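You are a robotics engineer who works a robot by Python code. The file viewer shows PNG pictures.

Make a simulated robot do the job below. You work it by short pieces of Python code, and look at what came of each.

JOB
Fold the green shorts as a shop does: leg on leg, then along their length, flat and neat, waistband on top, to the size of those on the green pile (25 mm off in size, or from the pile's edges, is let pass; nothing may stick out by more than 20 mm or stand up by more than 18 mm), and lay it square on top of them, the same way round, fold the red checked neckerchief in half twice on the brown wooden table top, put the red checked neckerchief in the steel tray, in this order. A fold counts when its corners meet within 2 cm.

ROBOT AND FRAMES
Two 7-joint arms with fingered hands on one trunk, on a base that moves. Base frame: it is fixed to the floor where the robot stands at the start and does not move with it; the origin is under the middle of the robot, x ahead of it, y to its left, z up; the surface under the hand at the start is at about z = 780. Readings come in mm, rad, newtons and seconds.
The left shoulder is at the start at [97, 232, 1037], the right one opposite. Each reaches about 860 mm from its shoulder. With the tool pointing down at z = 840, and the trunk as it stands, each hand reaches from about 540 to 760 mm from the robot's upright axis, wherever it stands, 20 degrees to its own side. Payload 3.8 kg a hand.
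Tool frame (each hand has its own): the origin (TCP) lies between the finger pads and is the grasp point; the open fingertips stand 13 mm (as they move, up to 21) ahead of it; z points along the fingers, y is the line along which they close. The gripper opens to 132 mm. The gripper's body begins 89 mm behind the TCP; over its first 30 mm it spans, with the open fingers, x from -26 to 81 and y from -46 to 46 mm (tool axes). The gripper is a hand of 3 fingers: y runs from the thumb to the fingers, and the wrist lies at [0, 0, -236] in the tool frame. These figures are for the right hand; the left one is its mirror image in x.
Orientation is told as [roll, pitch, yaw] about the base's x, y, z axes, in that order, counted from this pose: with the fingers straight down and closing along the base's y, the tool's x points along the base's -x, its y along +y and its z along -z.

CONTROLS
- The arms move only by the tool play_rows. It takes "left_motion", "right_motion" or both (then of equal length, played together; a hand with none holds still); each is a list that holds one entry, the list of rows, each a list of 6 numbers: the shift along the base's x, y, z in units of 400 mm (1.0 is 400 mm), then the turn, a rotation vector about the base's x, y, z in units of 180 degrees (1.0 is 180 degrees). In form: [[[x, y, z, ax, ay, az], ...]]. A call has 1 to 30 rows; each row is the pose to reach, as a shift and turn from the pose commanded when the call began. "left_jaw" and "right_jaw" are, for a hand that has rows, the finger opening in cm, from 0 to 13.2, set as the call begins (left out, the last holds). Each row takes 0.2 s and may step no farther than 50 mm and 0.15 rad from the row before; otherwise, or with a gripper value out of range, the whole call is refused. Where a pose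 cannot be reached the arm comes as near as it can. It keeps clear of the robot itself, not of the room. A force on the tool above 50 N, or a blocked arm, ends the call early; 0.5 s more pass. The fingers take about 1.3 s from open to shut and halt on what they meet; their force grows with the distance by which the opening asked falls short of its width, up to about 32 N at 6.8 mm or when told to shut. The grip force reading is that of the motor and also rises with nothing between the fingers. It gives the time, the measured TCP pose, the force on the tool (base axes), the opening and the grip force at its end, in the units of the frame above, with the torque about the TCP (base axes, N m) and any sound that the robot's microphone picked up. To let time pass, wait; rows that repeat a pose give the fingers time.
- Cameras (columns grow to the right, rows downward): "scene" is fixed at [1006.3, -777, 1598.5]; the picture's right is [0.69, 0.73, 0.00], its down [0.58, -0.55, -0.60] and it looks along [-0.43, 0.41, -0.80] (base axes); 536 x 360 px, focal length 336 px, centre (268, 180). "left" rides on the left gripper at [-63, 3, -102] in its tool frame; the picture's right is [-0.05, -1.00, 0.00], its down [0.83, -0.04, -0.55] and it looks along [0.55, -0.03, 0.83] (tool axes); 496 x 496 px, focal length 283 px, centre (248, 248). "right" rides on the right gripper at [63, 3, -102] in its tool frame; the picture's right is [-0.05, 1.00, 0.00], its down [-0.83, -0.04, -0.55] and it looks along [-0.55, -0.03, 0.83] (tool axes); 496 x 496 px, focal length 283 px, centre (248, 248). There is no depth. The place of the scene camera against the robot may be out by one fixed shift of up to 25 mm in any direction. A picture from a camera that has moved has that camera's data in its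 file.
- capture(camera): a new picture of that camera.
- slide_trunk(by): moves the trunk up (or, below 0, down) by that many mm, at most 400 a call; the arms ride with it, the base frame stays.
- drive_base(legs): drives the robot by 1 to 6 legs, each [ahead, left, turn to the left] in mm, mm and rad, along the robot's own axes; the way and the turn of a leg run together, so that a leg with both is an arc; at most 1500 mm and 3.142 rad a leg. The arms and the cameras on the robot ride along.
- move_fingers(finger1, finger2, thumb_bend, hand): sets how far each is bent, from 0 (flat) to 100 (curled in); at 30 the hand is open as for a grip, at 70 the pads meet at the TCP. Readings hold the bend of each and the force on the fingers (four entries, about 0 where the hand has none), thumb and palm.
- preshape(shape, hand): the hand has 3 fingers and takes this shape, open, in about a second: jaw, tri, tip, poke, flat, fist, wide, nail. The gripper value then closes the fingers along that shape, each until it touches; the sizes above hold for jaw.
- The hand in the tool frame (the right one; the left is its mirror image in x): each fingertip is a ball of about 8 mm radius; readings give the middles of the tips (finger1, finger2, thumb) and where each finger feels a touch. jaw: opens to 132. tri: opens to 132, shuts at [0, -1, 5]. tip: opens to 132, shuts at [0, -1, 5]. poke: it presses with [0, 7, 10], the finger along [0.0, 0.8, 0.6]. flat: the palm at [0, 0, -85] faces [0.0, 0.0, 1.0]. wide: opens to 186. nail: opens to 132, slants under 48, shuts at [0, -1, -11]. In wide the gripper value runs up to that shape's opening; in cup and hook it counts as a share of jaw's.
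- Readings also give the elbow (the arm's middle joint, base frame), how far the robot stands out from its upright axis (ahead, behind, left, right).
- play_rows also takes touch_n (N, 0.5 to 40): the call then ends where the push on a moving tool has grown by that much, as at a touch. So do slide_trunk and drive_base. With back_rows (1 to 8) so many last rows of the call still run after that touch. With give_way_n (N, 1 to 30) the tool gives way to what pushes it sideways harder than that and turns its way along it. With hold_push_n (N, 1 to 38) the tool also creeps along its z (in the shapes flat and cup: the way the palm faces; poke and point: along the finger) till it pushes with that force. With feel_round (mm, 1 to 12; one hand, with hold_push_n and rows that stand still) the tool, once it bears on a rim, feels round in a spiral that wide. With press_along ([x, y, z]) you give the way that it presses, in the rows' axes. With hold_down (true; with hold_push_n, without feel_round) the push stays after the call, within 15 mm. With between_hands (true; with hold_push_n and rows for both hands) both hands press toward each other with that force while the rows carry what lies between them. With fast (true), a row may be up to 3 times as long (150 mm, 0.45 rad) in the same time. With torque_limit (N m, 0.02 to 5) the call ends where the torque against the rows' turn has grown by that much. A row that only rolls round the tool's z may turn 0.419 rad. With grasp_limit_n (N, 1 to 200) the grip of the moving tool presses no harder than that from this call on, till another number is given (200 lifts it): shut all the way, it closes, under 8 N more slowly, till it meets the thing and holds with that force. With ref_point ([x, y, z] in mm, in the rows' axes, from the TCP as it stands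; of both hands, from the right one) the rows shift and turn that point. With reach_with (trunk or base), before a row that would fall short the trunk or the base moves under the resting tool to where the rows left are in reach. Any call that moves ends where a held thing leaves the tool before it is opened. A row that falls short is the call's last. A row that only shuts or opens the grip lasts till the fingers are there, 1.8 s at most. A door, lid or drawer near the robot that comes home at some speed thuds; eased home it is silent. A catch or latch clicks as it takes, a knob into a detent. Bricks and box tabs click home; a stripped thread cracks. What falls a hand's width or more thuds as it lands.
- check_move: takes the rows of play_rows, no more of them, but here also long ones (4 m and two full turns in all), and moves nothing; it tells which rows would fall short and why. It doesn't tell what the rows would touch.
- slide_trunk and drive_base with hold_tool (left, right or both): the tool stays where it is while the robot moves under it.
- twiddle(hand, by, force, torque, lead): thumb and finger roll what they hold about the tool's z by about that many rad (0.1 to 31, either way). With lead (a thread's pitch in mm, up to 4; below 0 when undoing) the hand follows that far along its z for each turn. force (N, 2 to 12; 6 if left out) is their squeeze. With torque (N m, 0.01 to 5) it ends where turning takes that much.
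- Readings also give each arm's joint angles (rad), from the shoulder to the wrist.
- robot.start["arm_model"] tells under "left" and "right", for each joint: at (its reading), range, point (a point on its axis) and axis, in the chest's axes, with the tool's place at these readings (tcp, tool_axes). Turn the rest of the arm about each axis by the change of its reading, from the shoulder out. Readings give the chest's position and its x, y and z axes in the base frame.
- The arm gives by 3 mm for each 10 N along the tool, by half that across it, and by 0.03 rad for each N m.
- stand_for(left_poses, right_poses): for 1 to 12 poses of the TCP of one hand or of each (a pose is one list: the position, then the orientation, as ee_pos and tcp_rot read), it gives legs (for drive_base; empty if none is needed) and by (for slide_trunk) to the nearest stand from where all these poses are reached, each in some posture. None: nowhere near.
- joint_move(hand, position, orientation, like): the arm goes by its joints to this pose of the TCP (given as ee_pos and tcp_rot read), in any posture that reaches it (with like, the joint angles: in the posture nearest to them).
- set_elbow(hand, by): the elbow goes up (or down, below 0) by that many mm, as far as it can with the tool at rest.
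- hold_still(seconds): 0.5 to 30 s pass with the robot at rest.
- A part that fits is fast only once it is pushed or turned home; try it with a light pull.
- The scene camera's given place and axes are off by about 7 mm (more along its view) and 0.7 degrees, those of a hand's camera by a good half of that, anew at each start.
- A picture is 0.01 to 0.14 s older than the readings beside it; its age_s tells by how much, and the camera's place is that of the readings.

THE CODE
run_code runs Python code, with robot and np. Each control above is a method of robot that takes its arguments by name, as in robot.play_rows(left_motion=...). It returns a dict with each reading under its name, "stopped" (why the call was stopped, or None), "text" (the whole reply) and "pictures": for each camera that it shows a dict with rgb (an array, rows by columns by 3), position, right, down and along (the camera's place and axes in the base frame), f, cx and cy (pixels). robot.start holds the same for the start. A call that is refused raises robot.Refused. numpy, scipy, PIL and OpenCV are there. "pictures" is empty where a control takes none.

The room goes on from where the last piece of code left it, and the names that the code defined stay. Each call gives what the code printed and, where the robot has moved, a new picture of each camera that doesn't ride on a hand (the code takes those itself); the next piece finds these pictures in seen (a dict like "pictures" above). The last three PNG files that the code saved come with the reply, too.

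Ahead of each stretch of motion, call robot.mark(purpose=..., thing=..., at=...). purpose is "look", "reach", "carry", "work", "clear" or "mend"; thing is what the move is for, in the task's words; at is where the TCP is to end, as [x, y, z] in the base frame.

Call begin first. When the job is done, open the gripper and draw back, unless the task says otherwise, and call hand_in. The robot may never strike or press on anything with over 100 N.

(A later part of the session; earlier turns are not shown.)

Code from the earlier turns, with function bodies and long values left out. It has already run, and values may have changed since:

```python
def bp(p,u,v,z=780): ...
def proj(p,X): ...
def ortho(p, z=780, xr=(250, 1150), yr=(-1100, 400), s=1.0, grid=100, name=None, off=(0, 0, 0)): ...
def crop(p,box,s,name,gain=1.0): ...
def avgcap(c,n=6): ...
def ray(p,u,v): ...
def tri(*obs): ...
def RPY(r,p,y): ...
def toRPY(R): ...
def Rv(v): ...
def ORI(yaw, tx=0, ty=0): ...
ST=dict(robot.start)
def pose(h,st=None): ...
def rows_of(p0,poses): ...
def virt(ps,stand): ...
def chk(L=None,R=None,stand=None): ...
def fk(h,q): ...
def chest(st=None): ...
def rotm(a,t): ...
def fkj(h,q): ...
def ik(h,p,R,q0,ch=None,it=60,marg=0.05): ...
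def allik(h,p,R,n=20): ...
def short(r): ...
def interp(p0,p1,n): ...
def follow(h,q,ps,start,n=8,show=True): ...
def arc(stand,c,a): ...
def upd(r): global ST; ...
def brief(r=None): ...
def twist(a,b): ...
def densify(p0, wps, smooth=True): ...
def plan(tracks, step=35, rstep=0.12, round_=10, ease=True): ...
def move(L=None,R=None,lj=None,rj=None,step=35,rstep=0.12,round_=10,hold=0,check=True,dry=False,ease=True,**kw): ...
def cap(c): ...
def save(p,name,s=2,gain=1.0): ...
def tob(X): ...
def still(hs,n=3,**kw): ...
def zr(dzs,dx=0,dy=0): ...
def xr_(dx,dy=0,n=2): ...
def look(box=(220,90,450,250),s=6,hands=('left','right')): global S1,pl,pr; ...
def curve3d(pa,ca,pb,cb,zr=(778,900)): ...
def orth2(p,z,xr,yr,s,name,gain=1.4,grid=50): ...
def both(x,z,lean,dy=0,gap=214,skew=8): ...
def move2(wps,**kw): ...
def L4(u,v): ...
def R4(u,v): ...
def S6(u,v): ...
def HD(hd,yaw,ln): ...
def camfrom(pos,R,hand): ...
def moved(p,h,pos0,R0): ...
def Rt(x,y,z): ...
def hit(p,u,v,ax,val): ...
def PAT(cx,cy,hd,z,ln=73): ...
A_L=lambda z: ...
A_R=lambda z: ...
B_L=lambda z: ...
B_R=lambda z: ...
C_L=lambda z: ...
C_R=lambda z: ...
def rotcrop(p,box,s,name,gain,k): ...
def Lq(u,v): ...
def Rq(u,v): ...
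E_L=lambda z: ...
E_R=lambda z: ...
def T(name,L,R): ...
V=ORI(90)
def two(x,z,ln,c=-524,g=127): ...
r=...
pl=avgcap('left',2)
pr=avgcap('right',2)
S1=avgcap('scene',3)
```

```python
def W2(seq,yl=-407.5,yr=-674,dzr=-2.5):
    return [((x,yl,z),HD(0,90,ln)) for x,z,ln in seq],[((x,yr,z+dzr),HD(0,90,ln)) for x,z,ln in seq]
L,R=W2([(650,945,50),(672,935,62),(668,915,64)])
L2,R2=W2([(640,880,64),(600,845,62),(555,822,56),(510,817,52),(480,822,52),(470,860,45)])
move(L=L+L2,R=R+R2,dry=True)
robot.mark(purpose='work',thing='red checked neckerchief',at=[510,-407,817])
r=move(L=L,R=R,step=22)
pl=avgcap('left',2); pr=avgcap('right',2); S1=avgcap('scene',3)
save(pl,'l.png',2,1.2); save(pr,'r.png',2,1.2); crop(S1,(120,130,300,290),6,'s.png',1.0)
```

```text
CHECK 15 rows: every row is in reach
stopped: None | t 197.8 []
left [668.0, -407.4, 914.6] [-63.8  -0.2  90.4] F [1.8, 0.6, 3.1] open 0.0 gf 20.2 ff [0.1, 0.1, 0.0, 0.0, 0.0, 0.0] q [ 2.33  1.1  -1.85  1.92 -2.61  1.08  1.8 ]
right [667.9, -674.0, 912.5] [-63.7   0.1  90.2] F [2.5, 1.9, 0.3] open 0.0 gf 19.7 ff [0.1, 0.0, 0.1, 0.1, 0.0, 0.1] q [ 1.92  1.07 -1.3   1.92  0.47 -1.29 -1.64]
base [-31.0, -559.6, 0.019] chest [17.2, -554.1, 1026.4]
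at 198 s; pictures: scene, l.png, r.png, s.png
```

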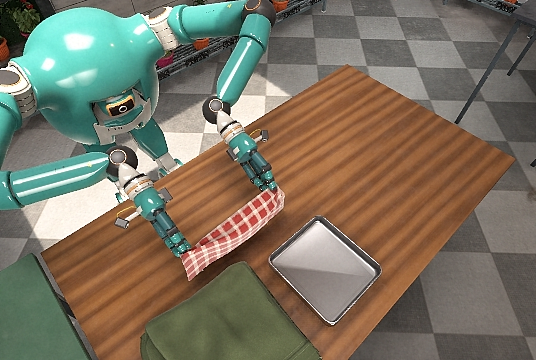

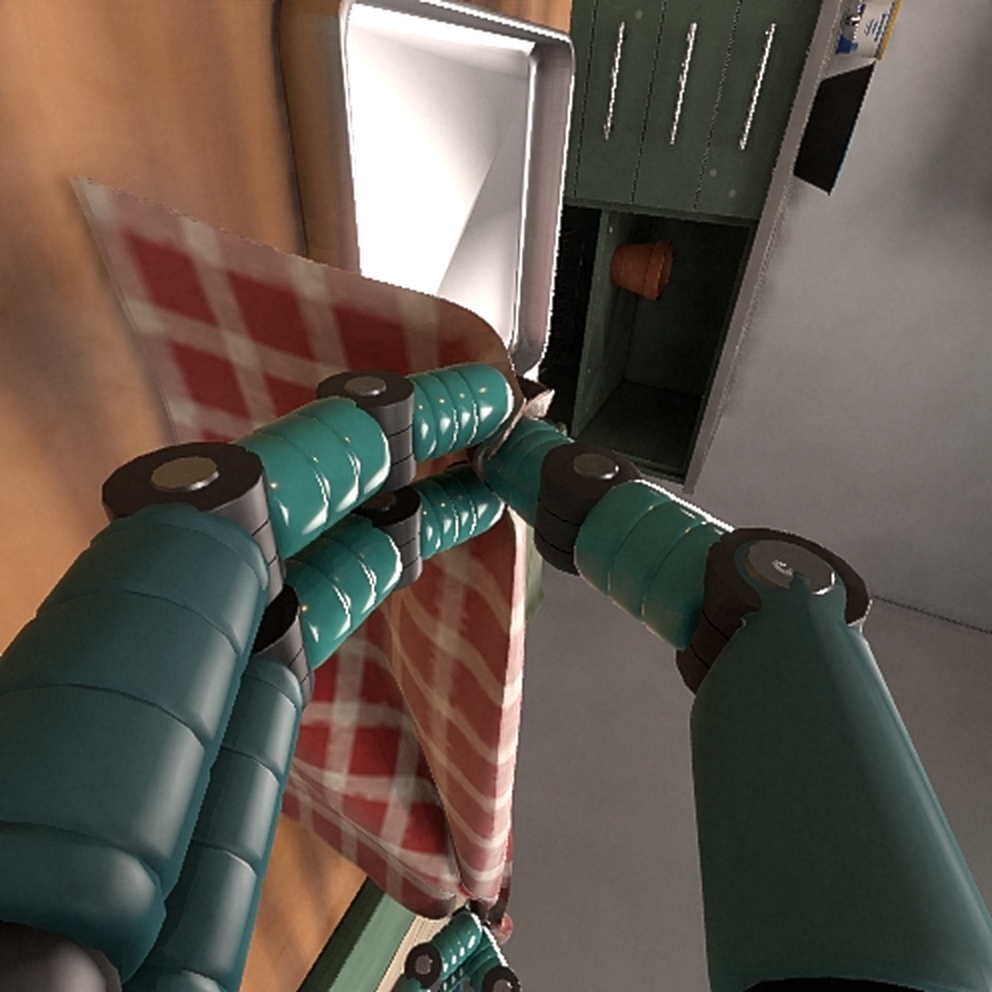

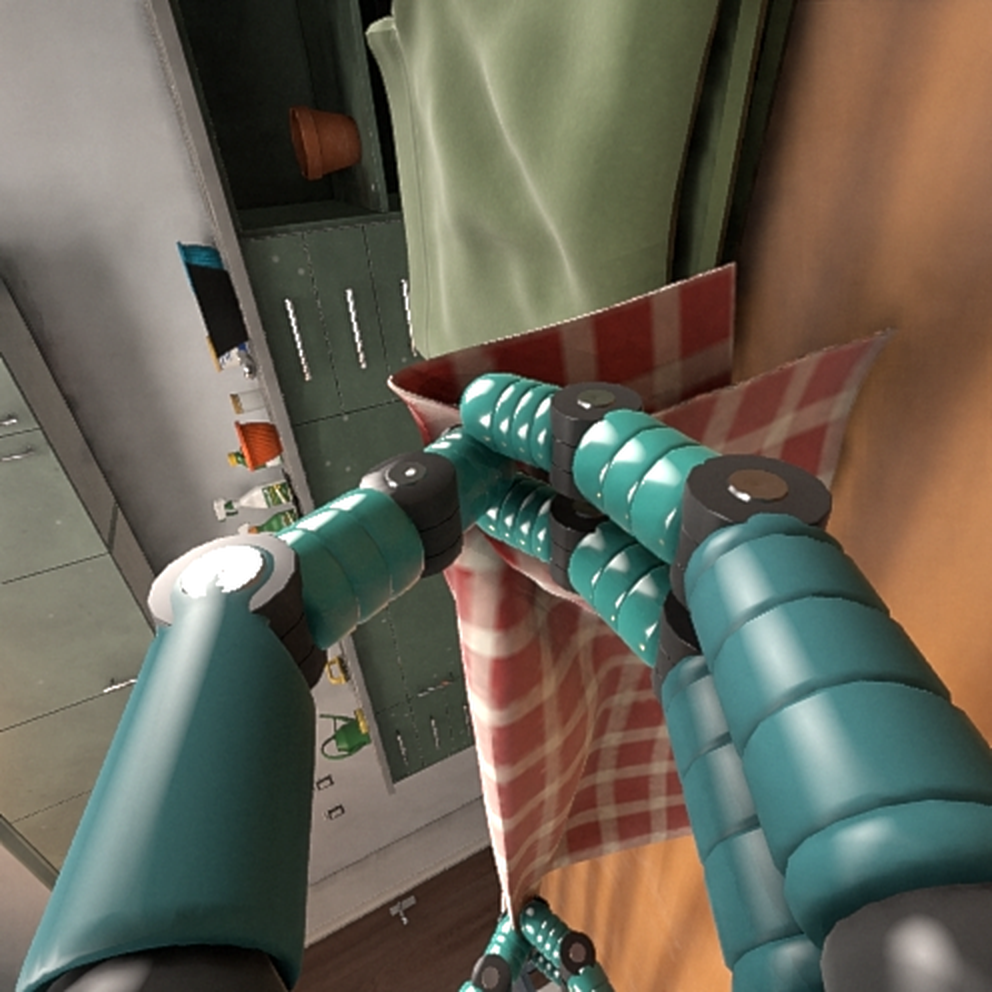

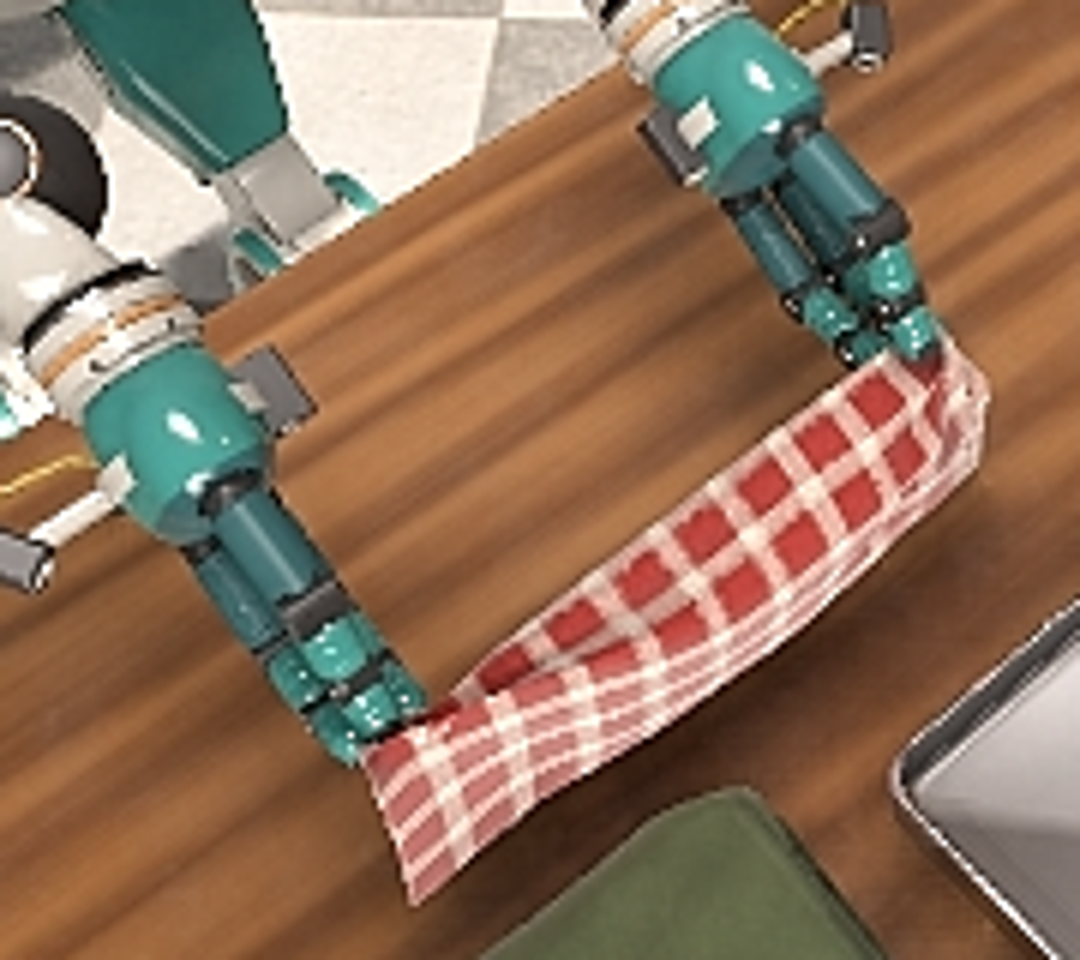

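```python
for z in (782,790,800,810,820): print(z,'Lnear',bp(pl,37,89,z).round(),'Rnear',bp(pr,443,165,z).round(),'Rfar',bp(pr,367,131,z).round(),'mid edge',bp(pr,300,427,z).round())
for p,h in((pl,'left'),(pr,'right')): print(p['position'])
```

```text
782 Lnear [ 679. -363.  782.] Rnear [ 674. -680.  782.] Rfar [ 735. -689.  782.] mid edge [ 771. -166.  782.]
790 Lnear [ 674. -362.  790.] Rnear [ 669. -682.  790.] Rfar [ 727. -691.  790.] mid edge [ 762. -192.  790.]
800 Lnear [ 668. -361.  800.] Rnear [ 664. -686.  800.] Rfar [ 718. -694.  800.] mid edge [ 750. -225.  800.]
810 Lnear [ 663. -360.  810.] Rnear [ 658. -689.  810.] Rfar [ 709. -697.  810.] mid edge [ 739. -258.  810.]
820 Lnear [ 657. -359.  820.] Rnear [ 652. -692.  820.] Rfar [ 700. -699.  820.] mid edge [ 728. -292.  820.]
[ 574.4 -345.5  957.2]
[ 576.  -737.1  955. ]
at 198 s; pictures: none, as the robot has not moved
```

```python
L,R=W2([(640,896,64),(600,858,62),(555,826,56),(510,815,52)])
r=move(L=L,R=R,step=16)
pl=avgcap('left',2); pr=avgcap('right',2); S1=avgcap('scene',3)
save(pl,'l.png',2,1.2); save(pr,'r.png',2,1.2); crop(S1,(120,130,300,290),6,'s.png',1.0)
```

```text
stopped: None | t 201.9 []
left [509.9, -407.1, 814.8] [-52.2   0.   89.8] F [1.9, 1.3, 3.0] open 0.0 gf 20.0 ff [0.0, 0.0, 0.0, 0.0, 0.0, 0.0] q [ 2.23  1.14 -1.92  2.38 -2.65  1.36  2.03]
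right [510.5, -674.0, 811.9] [-52.1   0.2  89.6] F [2.3, 0.5, 0.4] open 0.0 gf 20.0 ff [0.0, 0.0, 0.1, 0.0, 0.1, 0.0] q [ 1.77  1.09 -1.36  2.37  0.46 -1.61 -1.39]
base [-30.9, -559.6, 0.019] chest [17.4, -554.3, 1025.6]
at 202 s; pictures: scene, l.png, r.png, s.png
```

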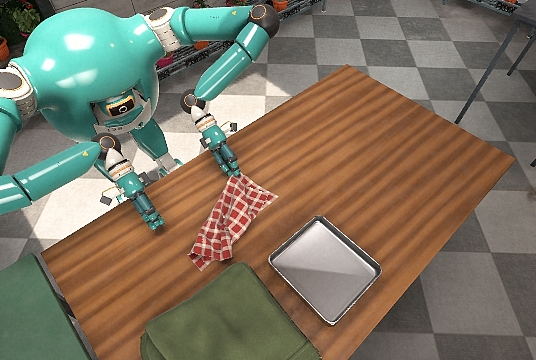

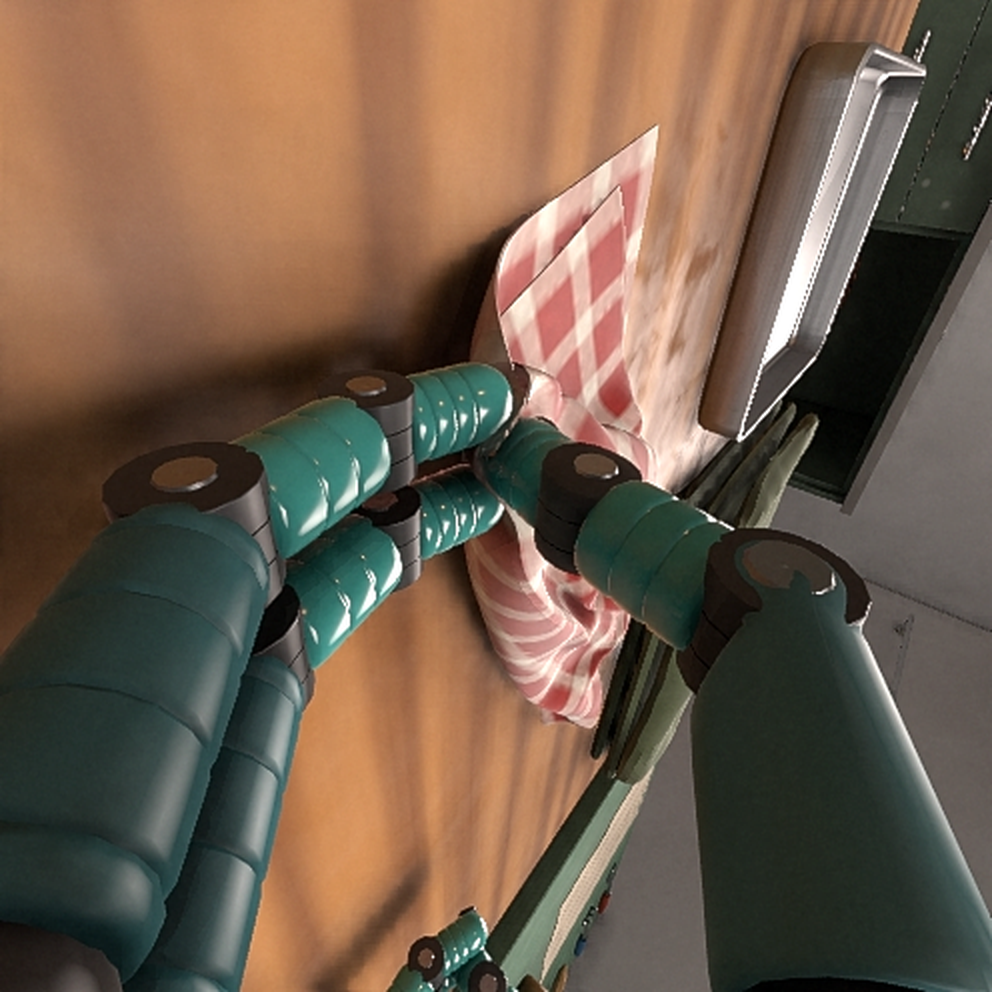

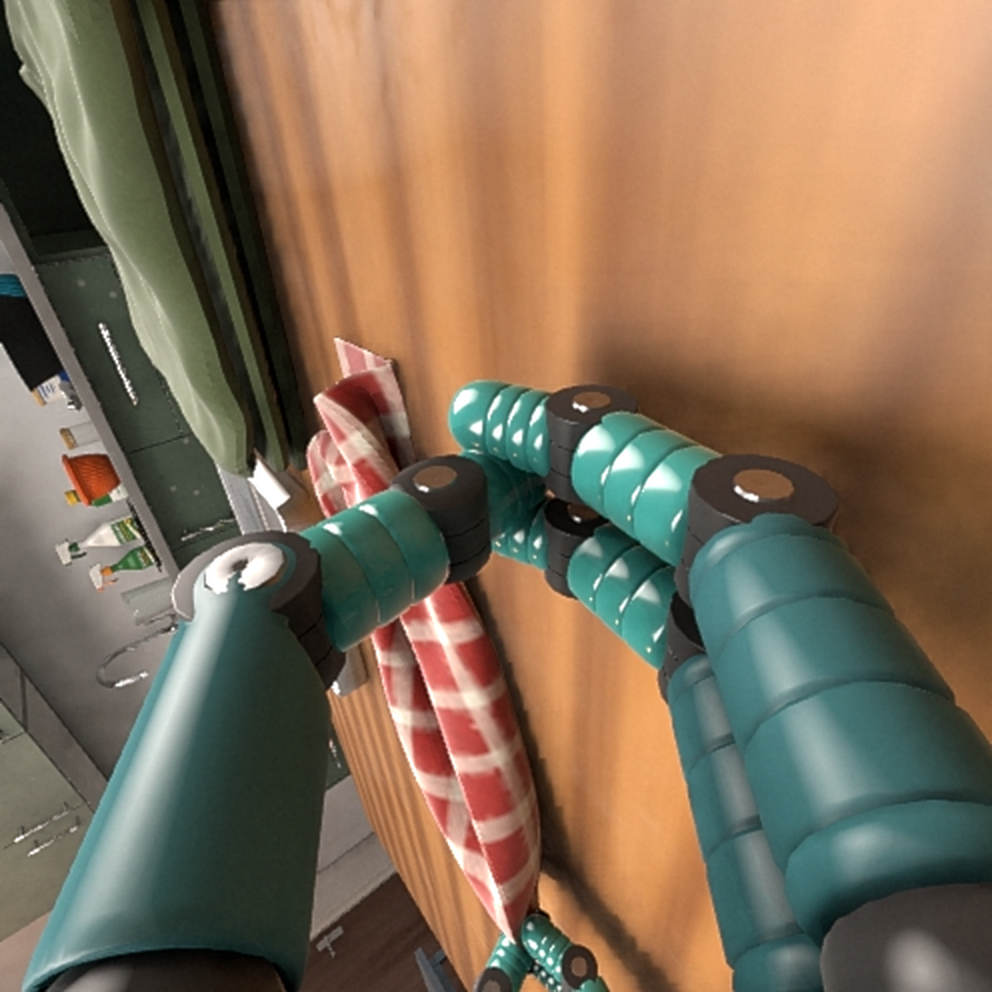

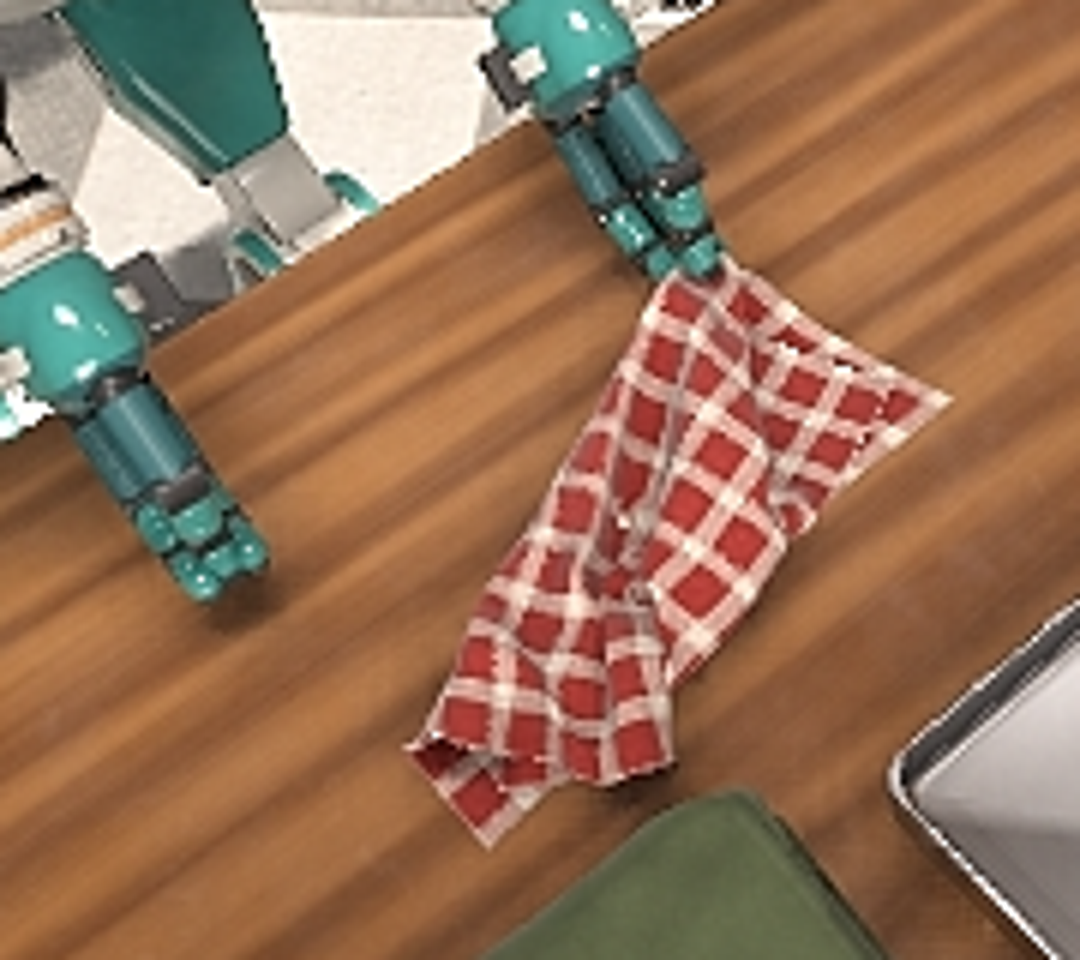

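```python
robot.mark(purpose='mend',thing='red checked neckerchief',at=[610,-660,885])
r=move(R=[((530,-674,850),HD(0,90,40)),((610,-665,885),V)],rj=9)
pr=avgcap('right',4); S1=avgcap('scene',6)
save(pr,'r.png',2,1.2); crop(S1,(180,165,290,280),9,'s.png',1.0)
```

```text
stopped: None | t 205.3 []
left [510.1, -407.2, 814.7] [-52.1   0.   89.8] F [1.8, 1.3, 3.2] open 0.0 gf 19.8 ff [0.1, 0.0, 0.0, 0.0, 0.0, 0.0] q [ 2.23  1.14 -1.92  2.38 -2.65  1.36  2.03]
right [610.1, -665.9, 885.1] [ 0.1 -0.3 90.1] F [1.6, 0.0, 1.2] open 88.9 gf 0.1 ff [0.0, 0.1, 0.0, 0.1, 0.0, 0.0] q [ 2.1   0.78 -1.17  1.08  1.58 -1.76 -2.36]
base [-31.0, -559.6, 0.019] chest [17.4, -554.3, 1025.6]
at 205 s; pictures: scene, r.png, s.png
```

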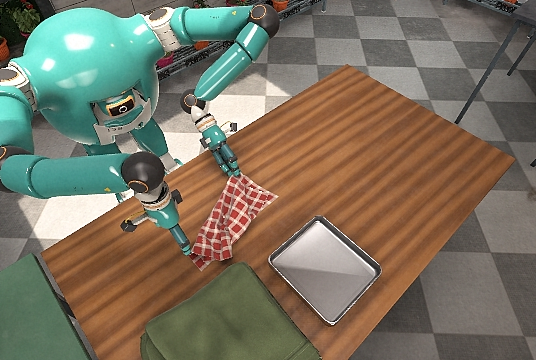

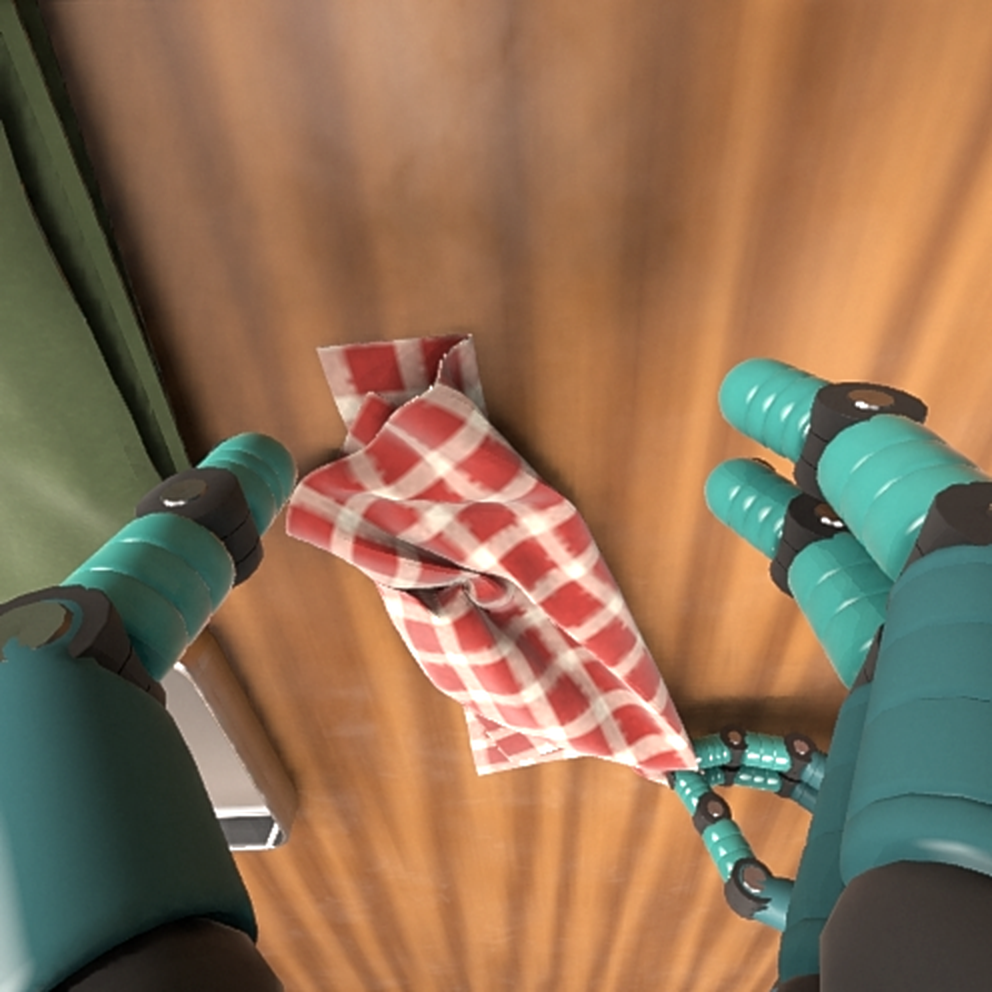

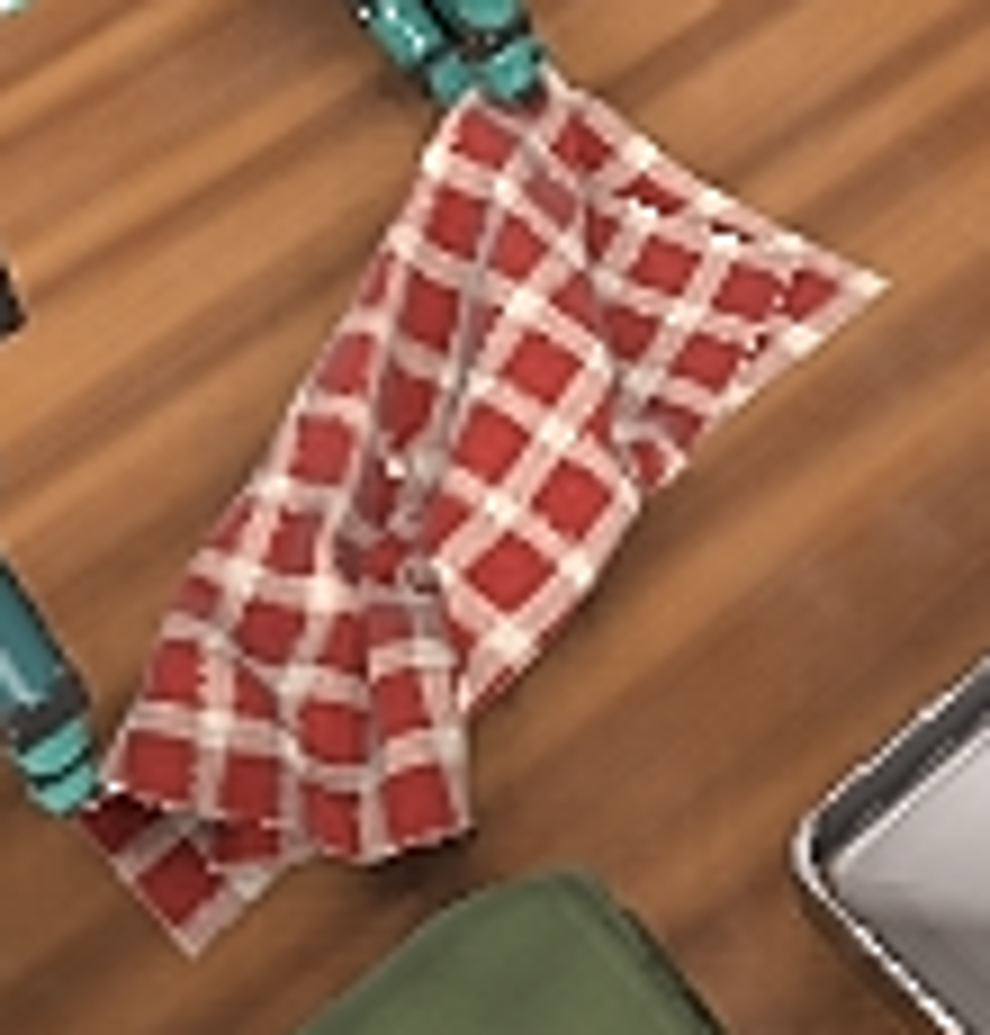

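```python
pr6,S6_=pr,S1
crop(pr,(130,150,310,330),6,'r.png',1.25)
orth2(pr,790,(490,730),(-700,-380),3,'o1.png',1.2)
```

```text
at 205 s; pictures: r.png, o1.png
```

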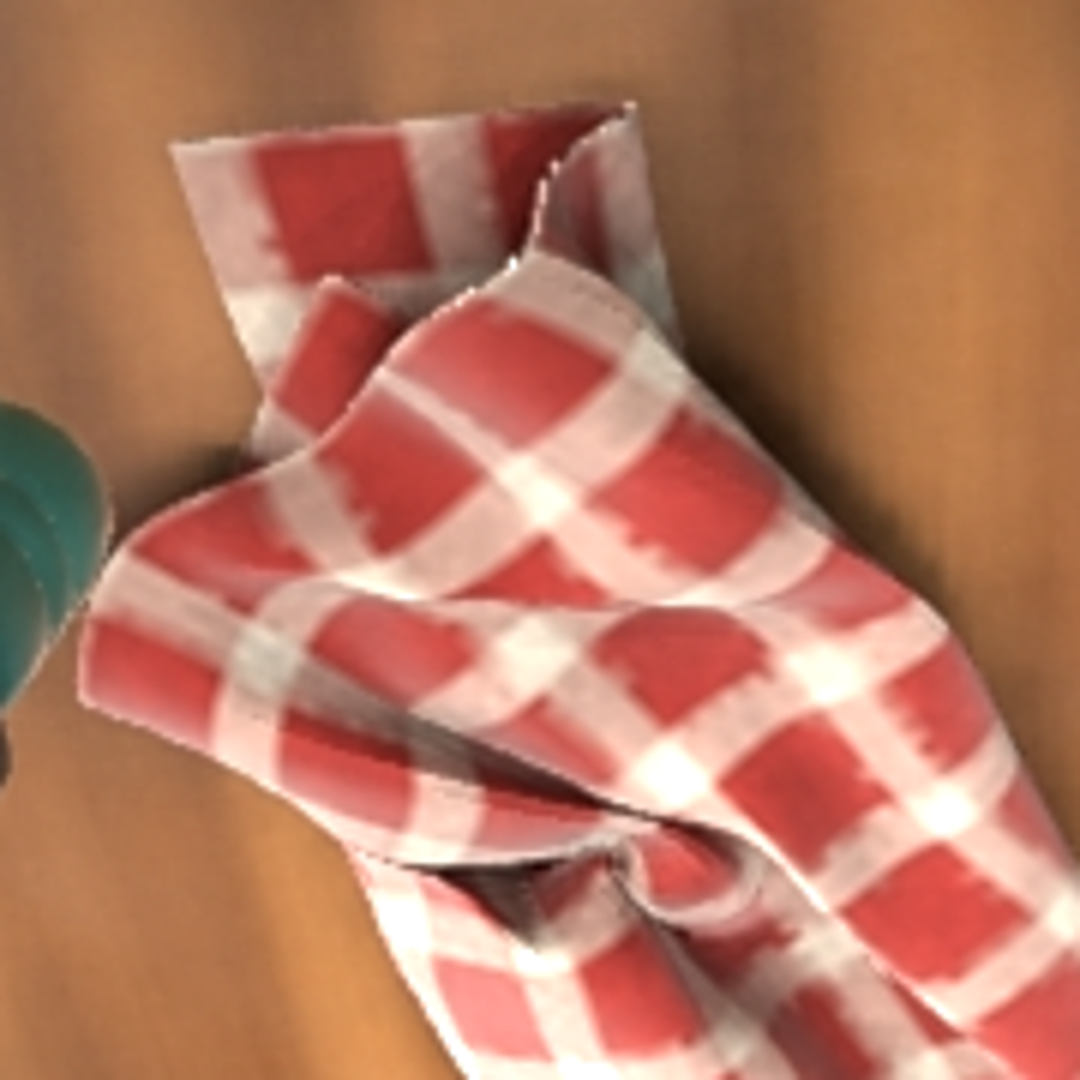

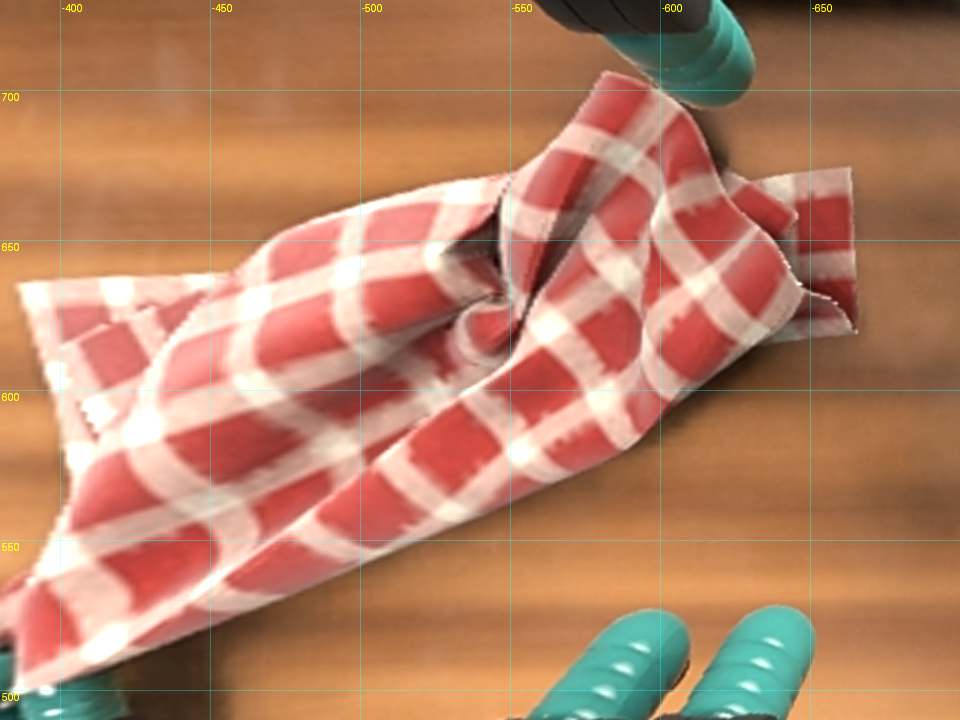

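```python
def Rk(u,v): return (pr6,130+u/6-.42,150+v/6-.42)
def Sk(u,v): return (180+u/9-.44,165+v/9-.44)
a=bp(*Rk(172,145),781); b=bp(S6_,*Sk(193,958),781); offR=a-b; print(a,b,offR)
a2=bp(pr6,239,387,782); b2=bp(S6_,*Sk(888,285),782); print(a2,b2,a2-b2)
So=dict(S6_); So['position']=np.array(S6_['position'])+offR
for n,r_,s_ in [('W4',(530,255),(108,790)),('W5',(382,368),(205,808)),('W6',(295,455),(292,842)),('W7',(112,565),(365,862)),('R7end',(80,700),(470,825)),('farcorner',(335,277),(208,868)),
  ('x45',(655,375),(135,718)),('x5',(525,485),(215,725)),('x6',(375,590),(290,757)),('x7',(270,660),(385,752)),('y5',(700,595),(225,650)),('y6',(530,650),(300,683))]:
    print(n,tri(Rk(*r_),(So,*Sk(*s_))))
crop(S6_,(183,235,240,277),18,'s.png',1.1)
```

```text
[ 677.32224045 -660.87612787  781.        ] [ 654.71632176 -678.86961899  781.        ] [22.60591869 17.99349111  0.        ]
[ 636.68947461 -374.01262356  782.        ] [ 626.41169789 -378.17835595  782.        ] [10.27777672  4.16573239  0.        ]
W4 (array([ 631.3, -652.5,  803.7]), [1.1, 1.1])
W5 (array([ 651.8, -635.4,  797.3]), [1.7, 1.7])
W6 (array([ 669.7, -619.1,  784.1]), [0.9, 0.9])
W7 (array([ 693.7, -609.9,  795.7]), [0.8, 0.8])
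R7end (array([ 705.2, -582.4,  791.9]), [1.4, 1.4])
farcorner (array([ 659.6, -642.5,  782.6]), [0.6, 0.6])
x45 (array([ 617.6, -634.1,  800.8]), [2.0, 2.0])
x5 (array([ 635.1, -618.8,  800.2]), [2.3, 2.3])
x6 (array([ 657.2, -607.6,  802.2]), [0.0, 0.0])
x7 (array([ 674.1, -588.6,  795.8]), [3.6, 3.6])
y5 (array([ 614.7, -599.9,  796.2]), [0.6, 0.6])
y6 (array([ 638.5, -590.9,  795.7]), [1.2, 1.2])
at 205 s; pictures: s.png
```

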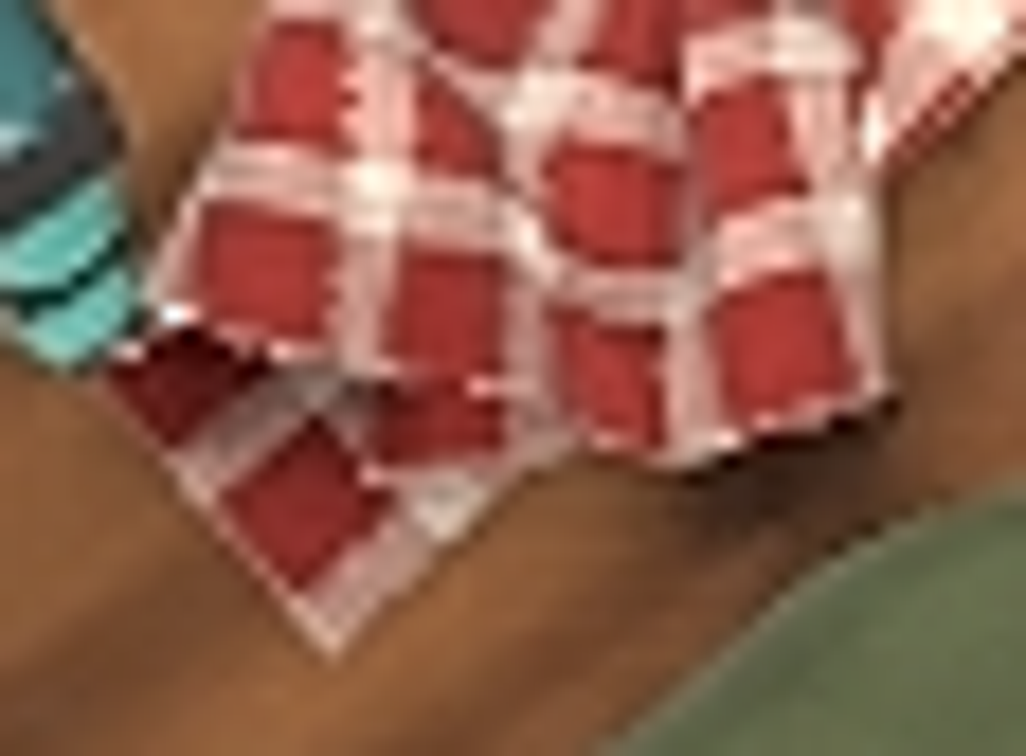

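```python
for yaw in (128,120,112):
    print(yaw,end=' '); move(R=[((645,-607,850),ORI(yaw)),((649,-604,798),ORI(yaw))],dry=True)
```

```text
128 CHECK 9 rows: right hand would fall short: row 6, 7, 8, 9 (row 6: joint 7 at its end (1 is at the shoulder); short by 5.0 mm and 0.052 rad; another posture of the arm reaches the last pose; with reach_with the robot looks for a place from which the rows are in reach)
120 CHECK 8 rows: right hand would fall short: row 7, 8 (row 7: joint 7 at its end (1 is at the shoulder); short by 25.0 mm and 0.0 rad; another posture of the arm reaches the last pose; with reach_with the robot looks for a place from which the rows are in reach)
112 CHECK 6 rows: every row is in reach
at 205 s; pictures: scene
```

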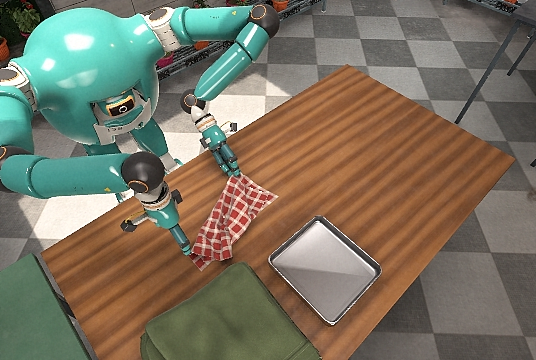

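```python
G=ORI(-46)
move(R=[((630,-635,875),ORI(20)),((648.6,-603.5,835),G),((648.6,-603.5,798),G)],dry=True)
robot.mark(purpose='mend',thing='red checked neckerchief',at=[649,-604,798])
r=move(R=[((630,-635,875),ORI(20)),((647,-605,845),ORI(-42)),((648.6,-603.5,822),G)],rj=4.5,rstep=0.145)
pr=avgcap('right',4); crop(pr,(90,60,410,380),3,'r.png',1.25)
orth2(pr,797,(590,720),(-680,-540),7,'o1.png',1.2,grid=10)
```

```text
CHECK 23 rows: every row is in reach
stopped: None | t 209.4 []
left [510.0, -407.1, 814.6] [-52.1   0.   89.8] F [2.0, 1.1, 3.0] open 0.0 gf 20.1 ff [0.0, 0.0, 0.0, 0.0, 0.0, 0.0] q [ 2.22  1.14 -1.92  2.38 -2.65  1.35  2.03]
right [648.7, -603.1, 821.7] [ -0.1   0.2 -46.1] F [-0.5, -0.1, -0.5] open 44.4 gf 0.0 ff [0.0, 0.0, 0.0, 0.0, 0.1, 0.1] q [ 2.1   0.44 -1.19  0.58  1.48 -1.64 -0.16]
base [-31.0, -559.6, 0.019] chest [16.5, -554.4, 1027.8]
at 209 s; pictures: scene, r.png, o1.png
```

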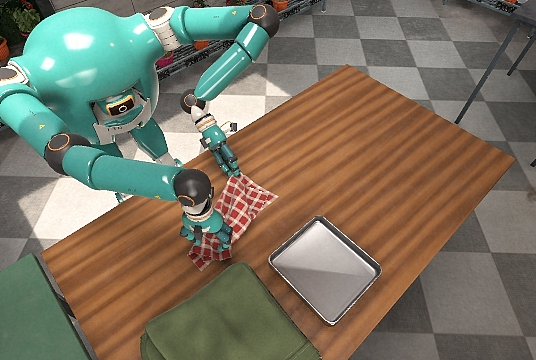

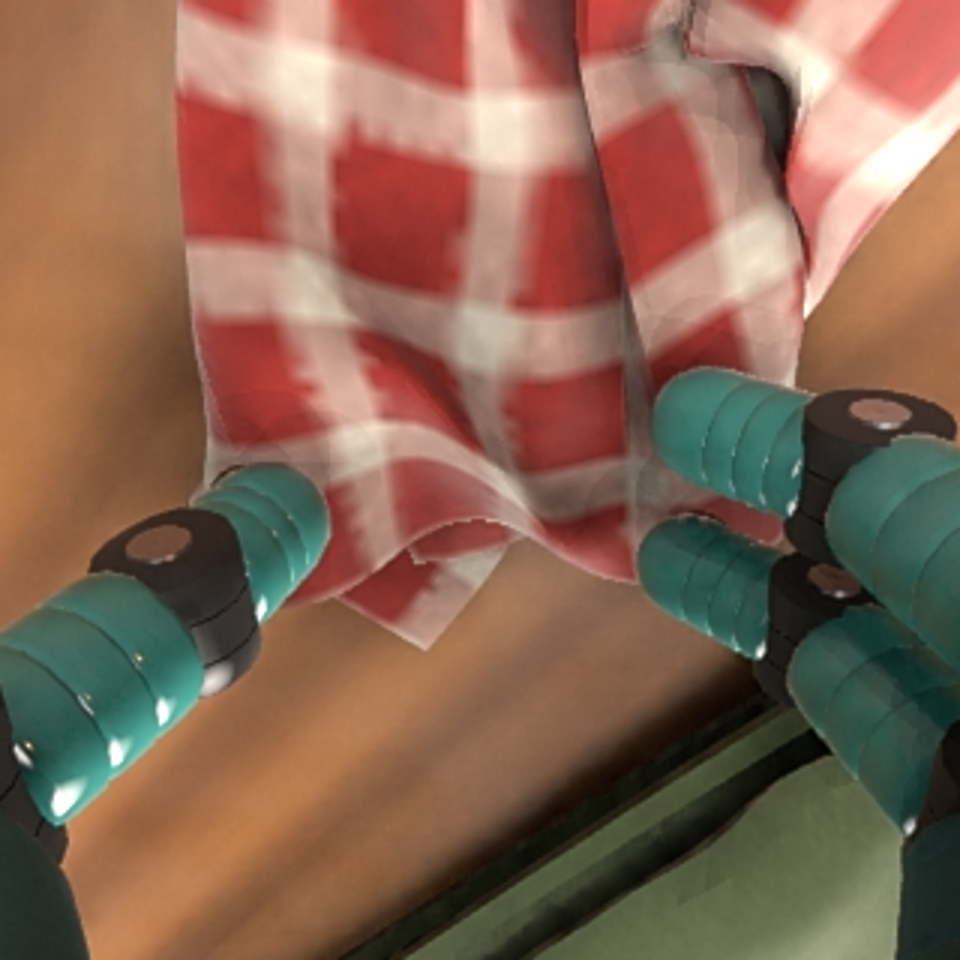

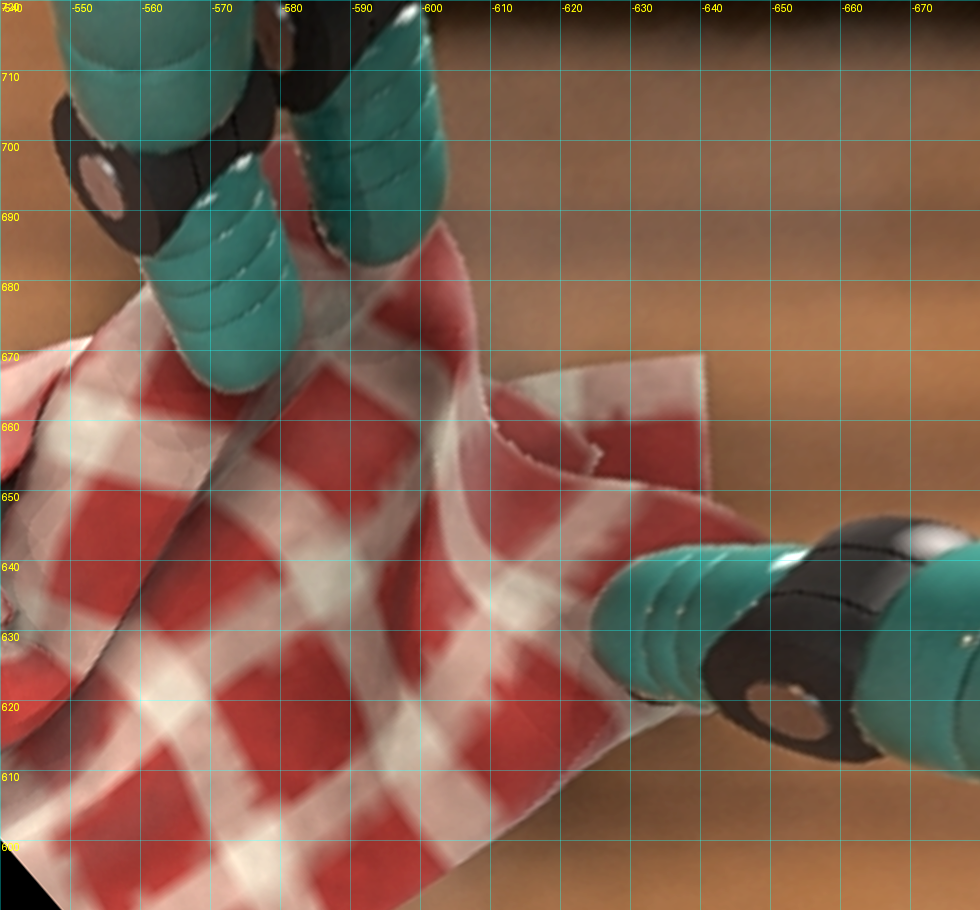

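```python
pr7=pr
def R7(u,v): return (pr7,90+u/3-.33,60+v/3-.33)
for n,a,b in [('N',(172,145),(428,650)),('F',(335,277),(413,555)),('x45',(655,375),(222,462)),('x5',(525,485),(362,448)),('x6',(375,590),(512,488)),('x7',(270,660),(635,470)),('y5',(700,595),(308,278)),('y6',(530,650),(480,335)),('W5e',(382,368),(380,565)),('W6e',(295,455),(512,528)),('W7e',(112,565),(640,582)),('z5',(830,675),(300,65)),('z6',(668,775),(510,130))]:
    print(n,tri(Rk(*a),R7(*b)))
```

```text
N (array([ 681.3, -657.3,  770.7]), [0.5, 0.5])
F (array([ 662.5, -638.6,  771.9]), [0.0, 0.0])
x45 (array([ 618.6, -632.9,  794.3]), [0.3, 0.3])
x5 (array([ 636.3, -616.4,  791.7]), [1.1, 1.1])
x6 (array([ 658.5, -603.6,  796.1]), [0.3, 0.3])
x7 (array([ 675.9, -589. ,  790.2]), [1.4, 1.4])
y5 (array([ 613.5, -598.4,  793.2]), [1.6, 1.6])
y6 (array([ 638.9, -588.6,  790.5]), [1.0, 1.0])
W5e (array([ 653.2, -634.1,  790.8]), [0.7, 0.7])
W6e (array([ 670.4, -616.2,  780.4]), [0.1, 0.1])
W7e (array([ 695. , -605.4,  788.9]), [1.4, 1.4])
z5 (array([ 595.7, -577.5,  785.1]), [1.3, 1.3])
z6 (array([ 621.8, -563.8,  790. ]), [0.0, 0.0])
at 209 s; pictures: none, as the robot has not moved
```

```python
r=move(R=[((649.3,-602.8,798),G)],step=12)
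pr=avgcap('right',3); crop(pr,(90,60,410,380),3,'r.png',1.25)
S1=avgcap('scene',4); crop(S1,(180,165,290,280),9,'s.png',1.0)
```

```text
stopped: None | t 210.4 []
left [510.0, -407.0, 814.5] [-52.1   0.   89.8] F [1.9, 1.2, 2.9] open 0.0 gf 20.0 ff [0.1, 0.0, 0.1, 0.1, 0.0, 0.1] q [ 2.22  1.14 -1.92  2.38 -2.65  1.35  2.03]
right [648.5, -603.5, 797.4] [ -0.1   0.2 -46. ] F [-0.7, -0.1, -0.2] open 44.4 gf 0.0 ff [0.0, 0.0, 0.0, 0.0, 0.0, 0.0] q [ 2.06  0.44 -1.19  0.6   1.46 -1.61 -0.15]
base [-31.0, -559.6, 0.019] chest [16.6, -554.4, 1027.8]
at 210 s; pictures: scene, r.png, s.png
```

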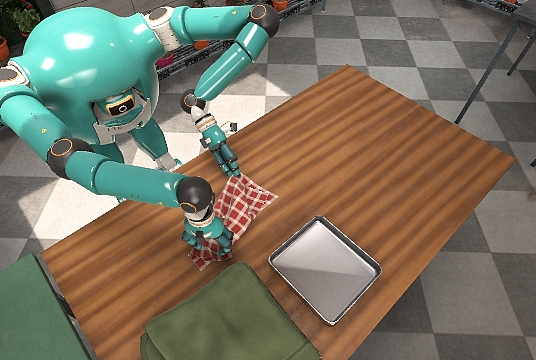

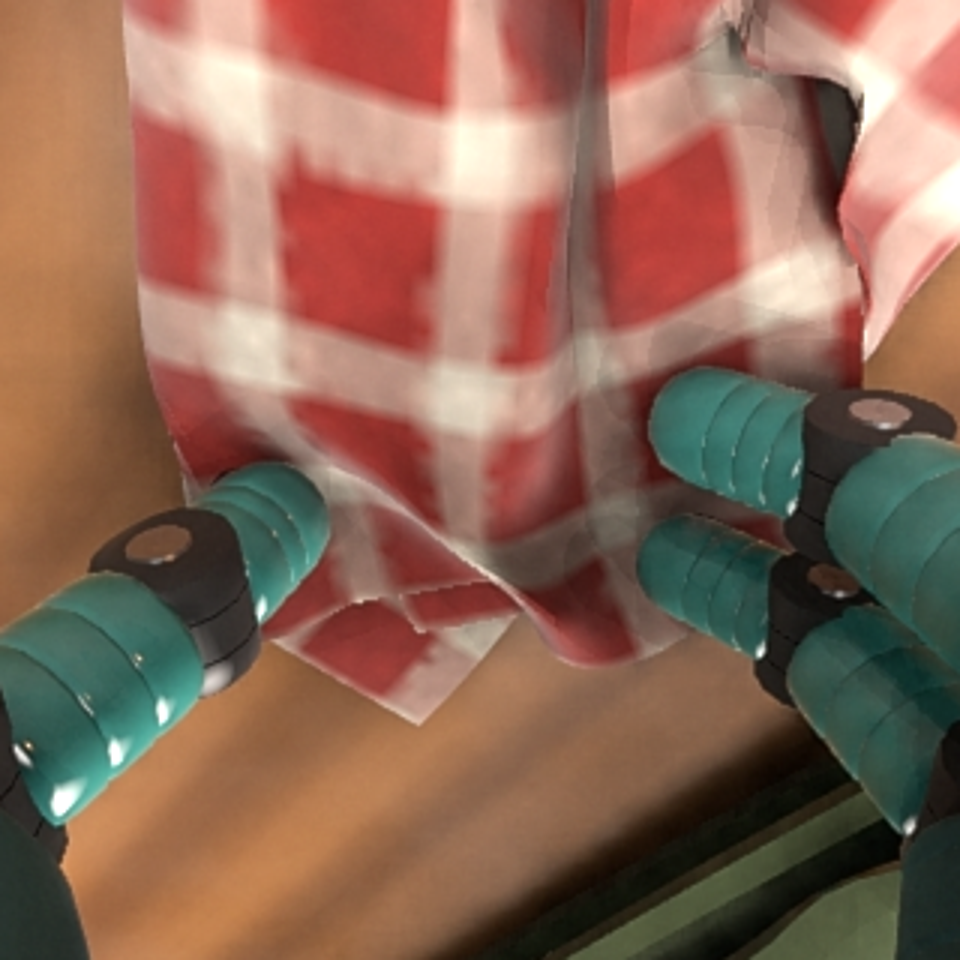

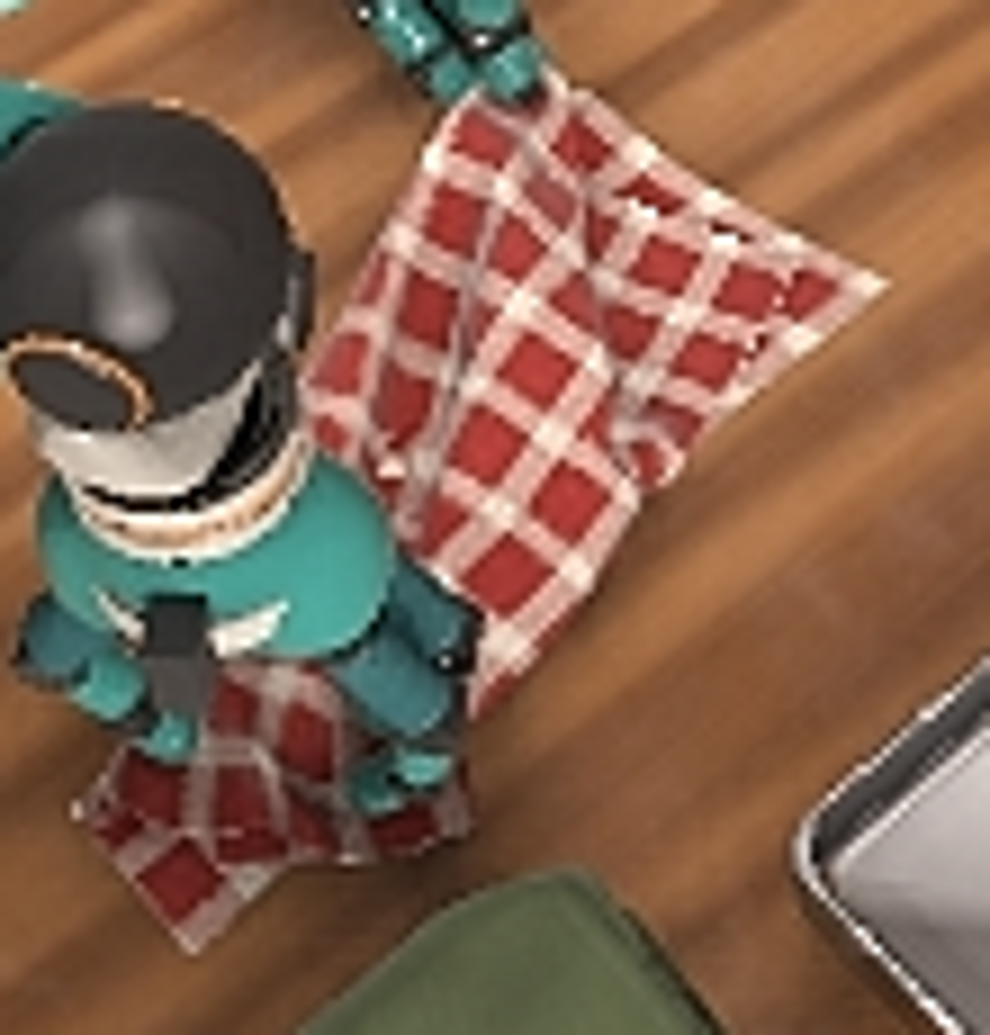

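```python
r=still(('right',),9,right_jaw=0,grasp_limit_n=7); print(ST['right_fingertips'])
pr=avgcap('right',3); crop(pr,(90,60,410,380),3,'r.png',1.25)
S1=avgcap('scene',4); crop(S1,(180,165,290,280),9,'s.png',1.0)
```

```text
stopped: None | t 212.7 []
left [510.0, -407.0, 814.6] [-52.1   0.   89.8] F [2.0, 1.1, 3.0] open 0.0 gf 19.7 ff [0.1, 0.1, 0.0, 0.1, 0.0, 0.0] q [ 2.22  1.14 -1.92  2.38 -2.65  1.35  2.03]
right [648.6, -603.4, 797.8] [  0.    0.2 -46. ] F [-0.8, -0.1, -0.4] open 0.0 gf 6.8 ff [0.0, 0.0, 0.1, 0.1, 0.0, 0.0] q [ 2.06  0.44 -1.19  0.6   1.46 -1.61 -0.15]
base [-31.0, -559.6, 0.019] chest [16.5, -554.4, 1027.8]
[[11.9, 3.9, 5.4], [-11.9, 5.8, 6.9], [-0.6, -6.9, 5.7]]
at 213 s; pictures: scene, r.png, s.png
```

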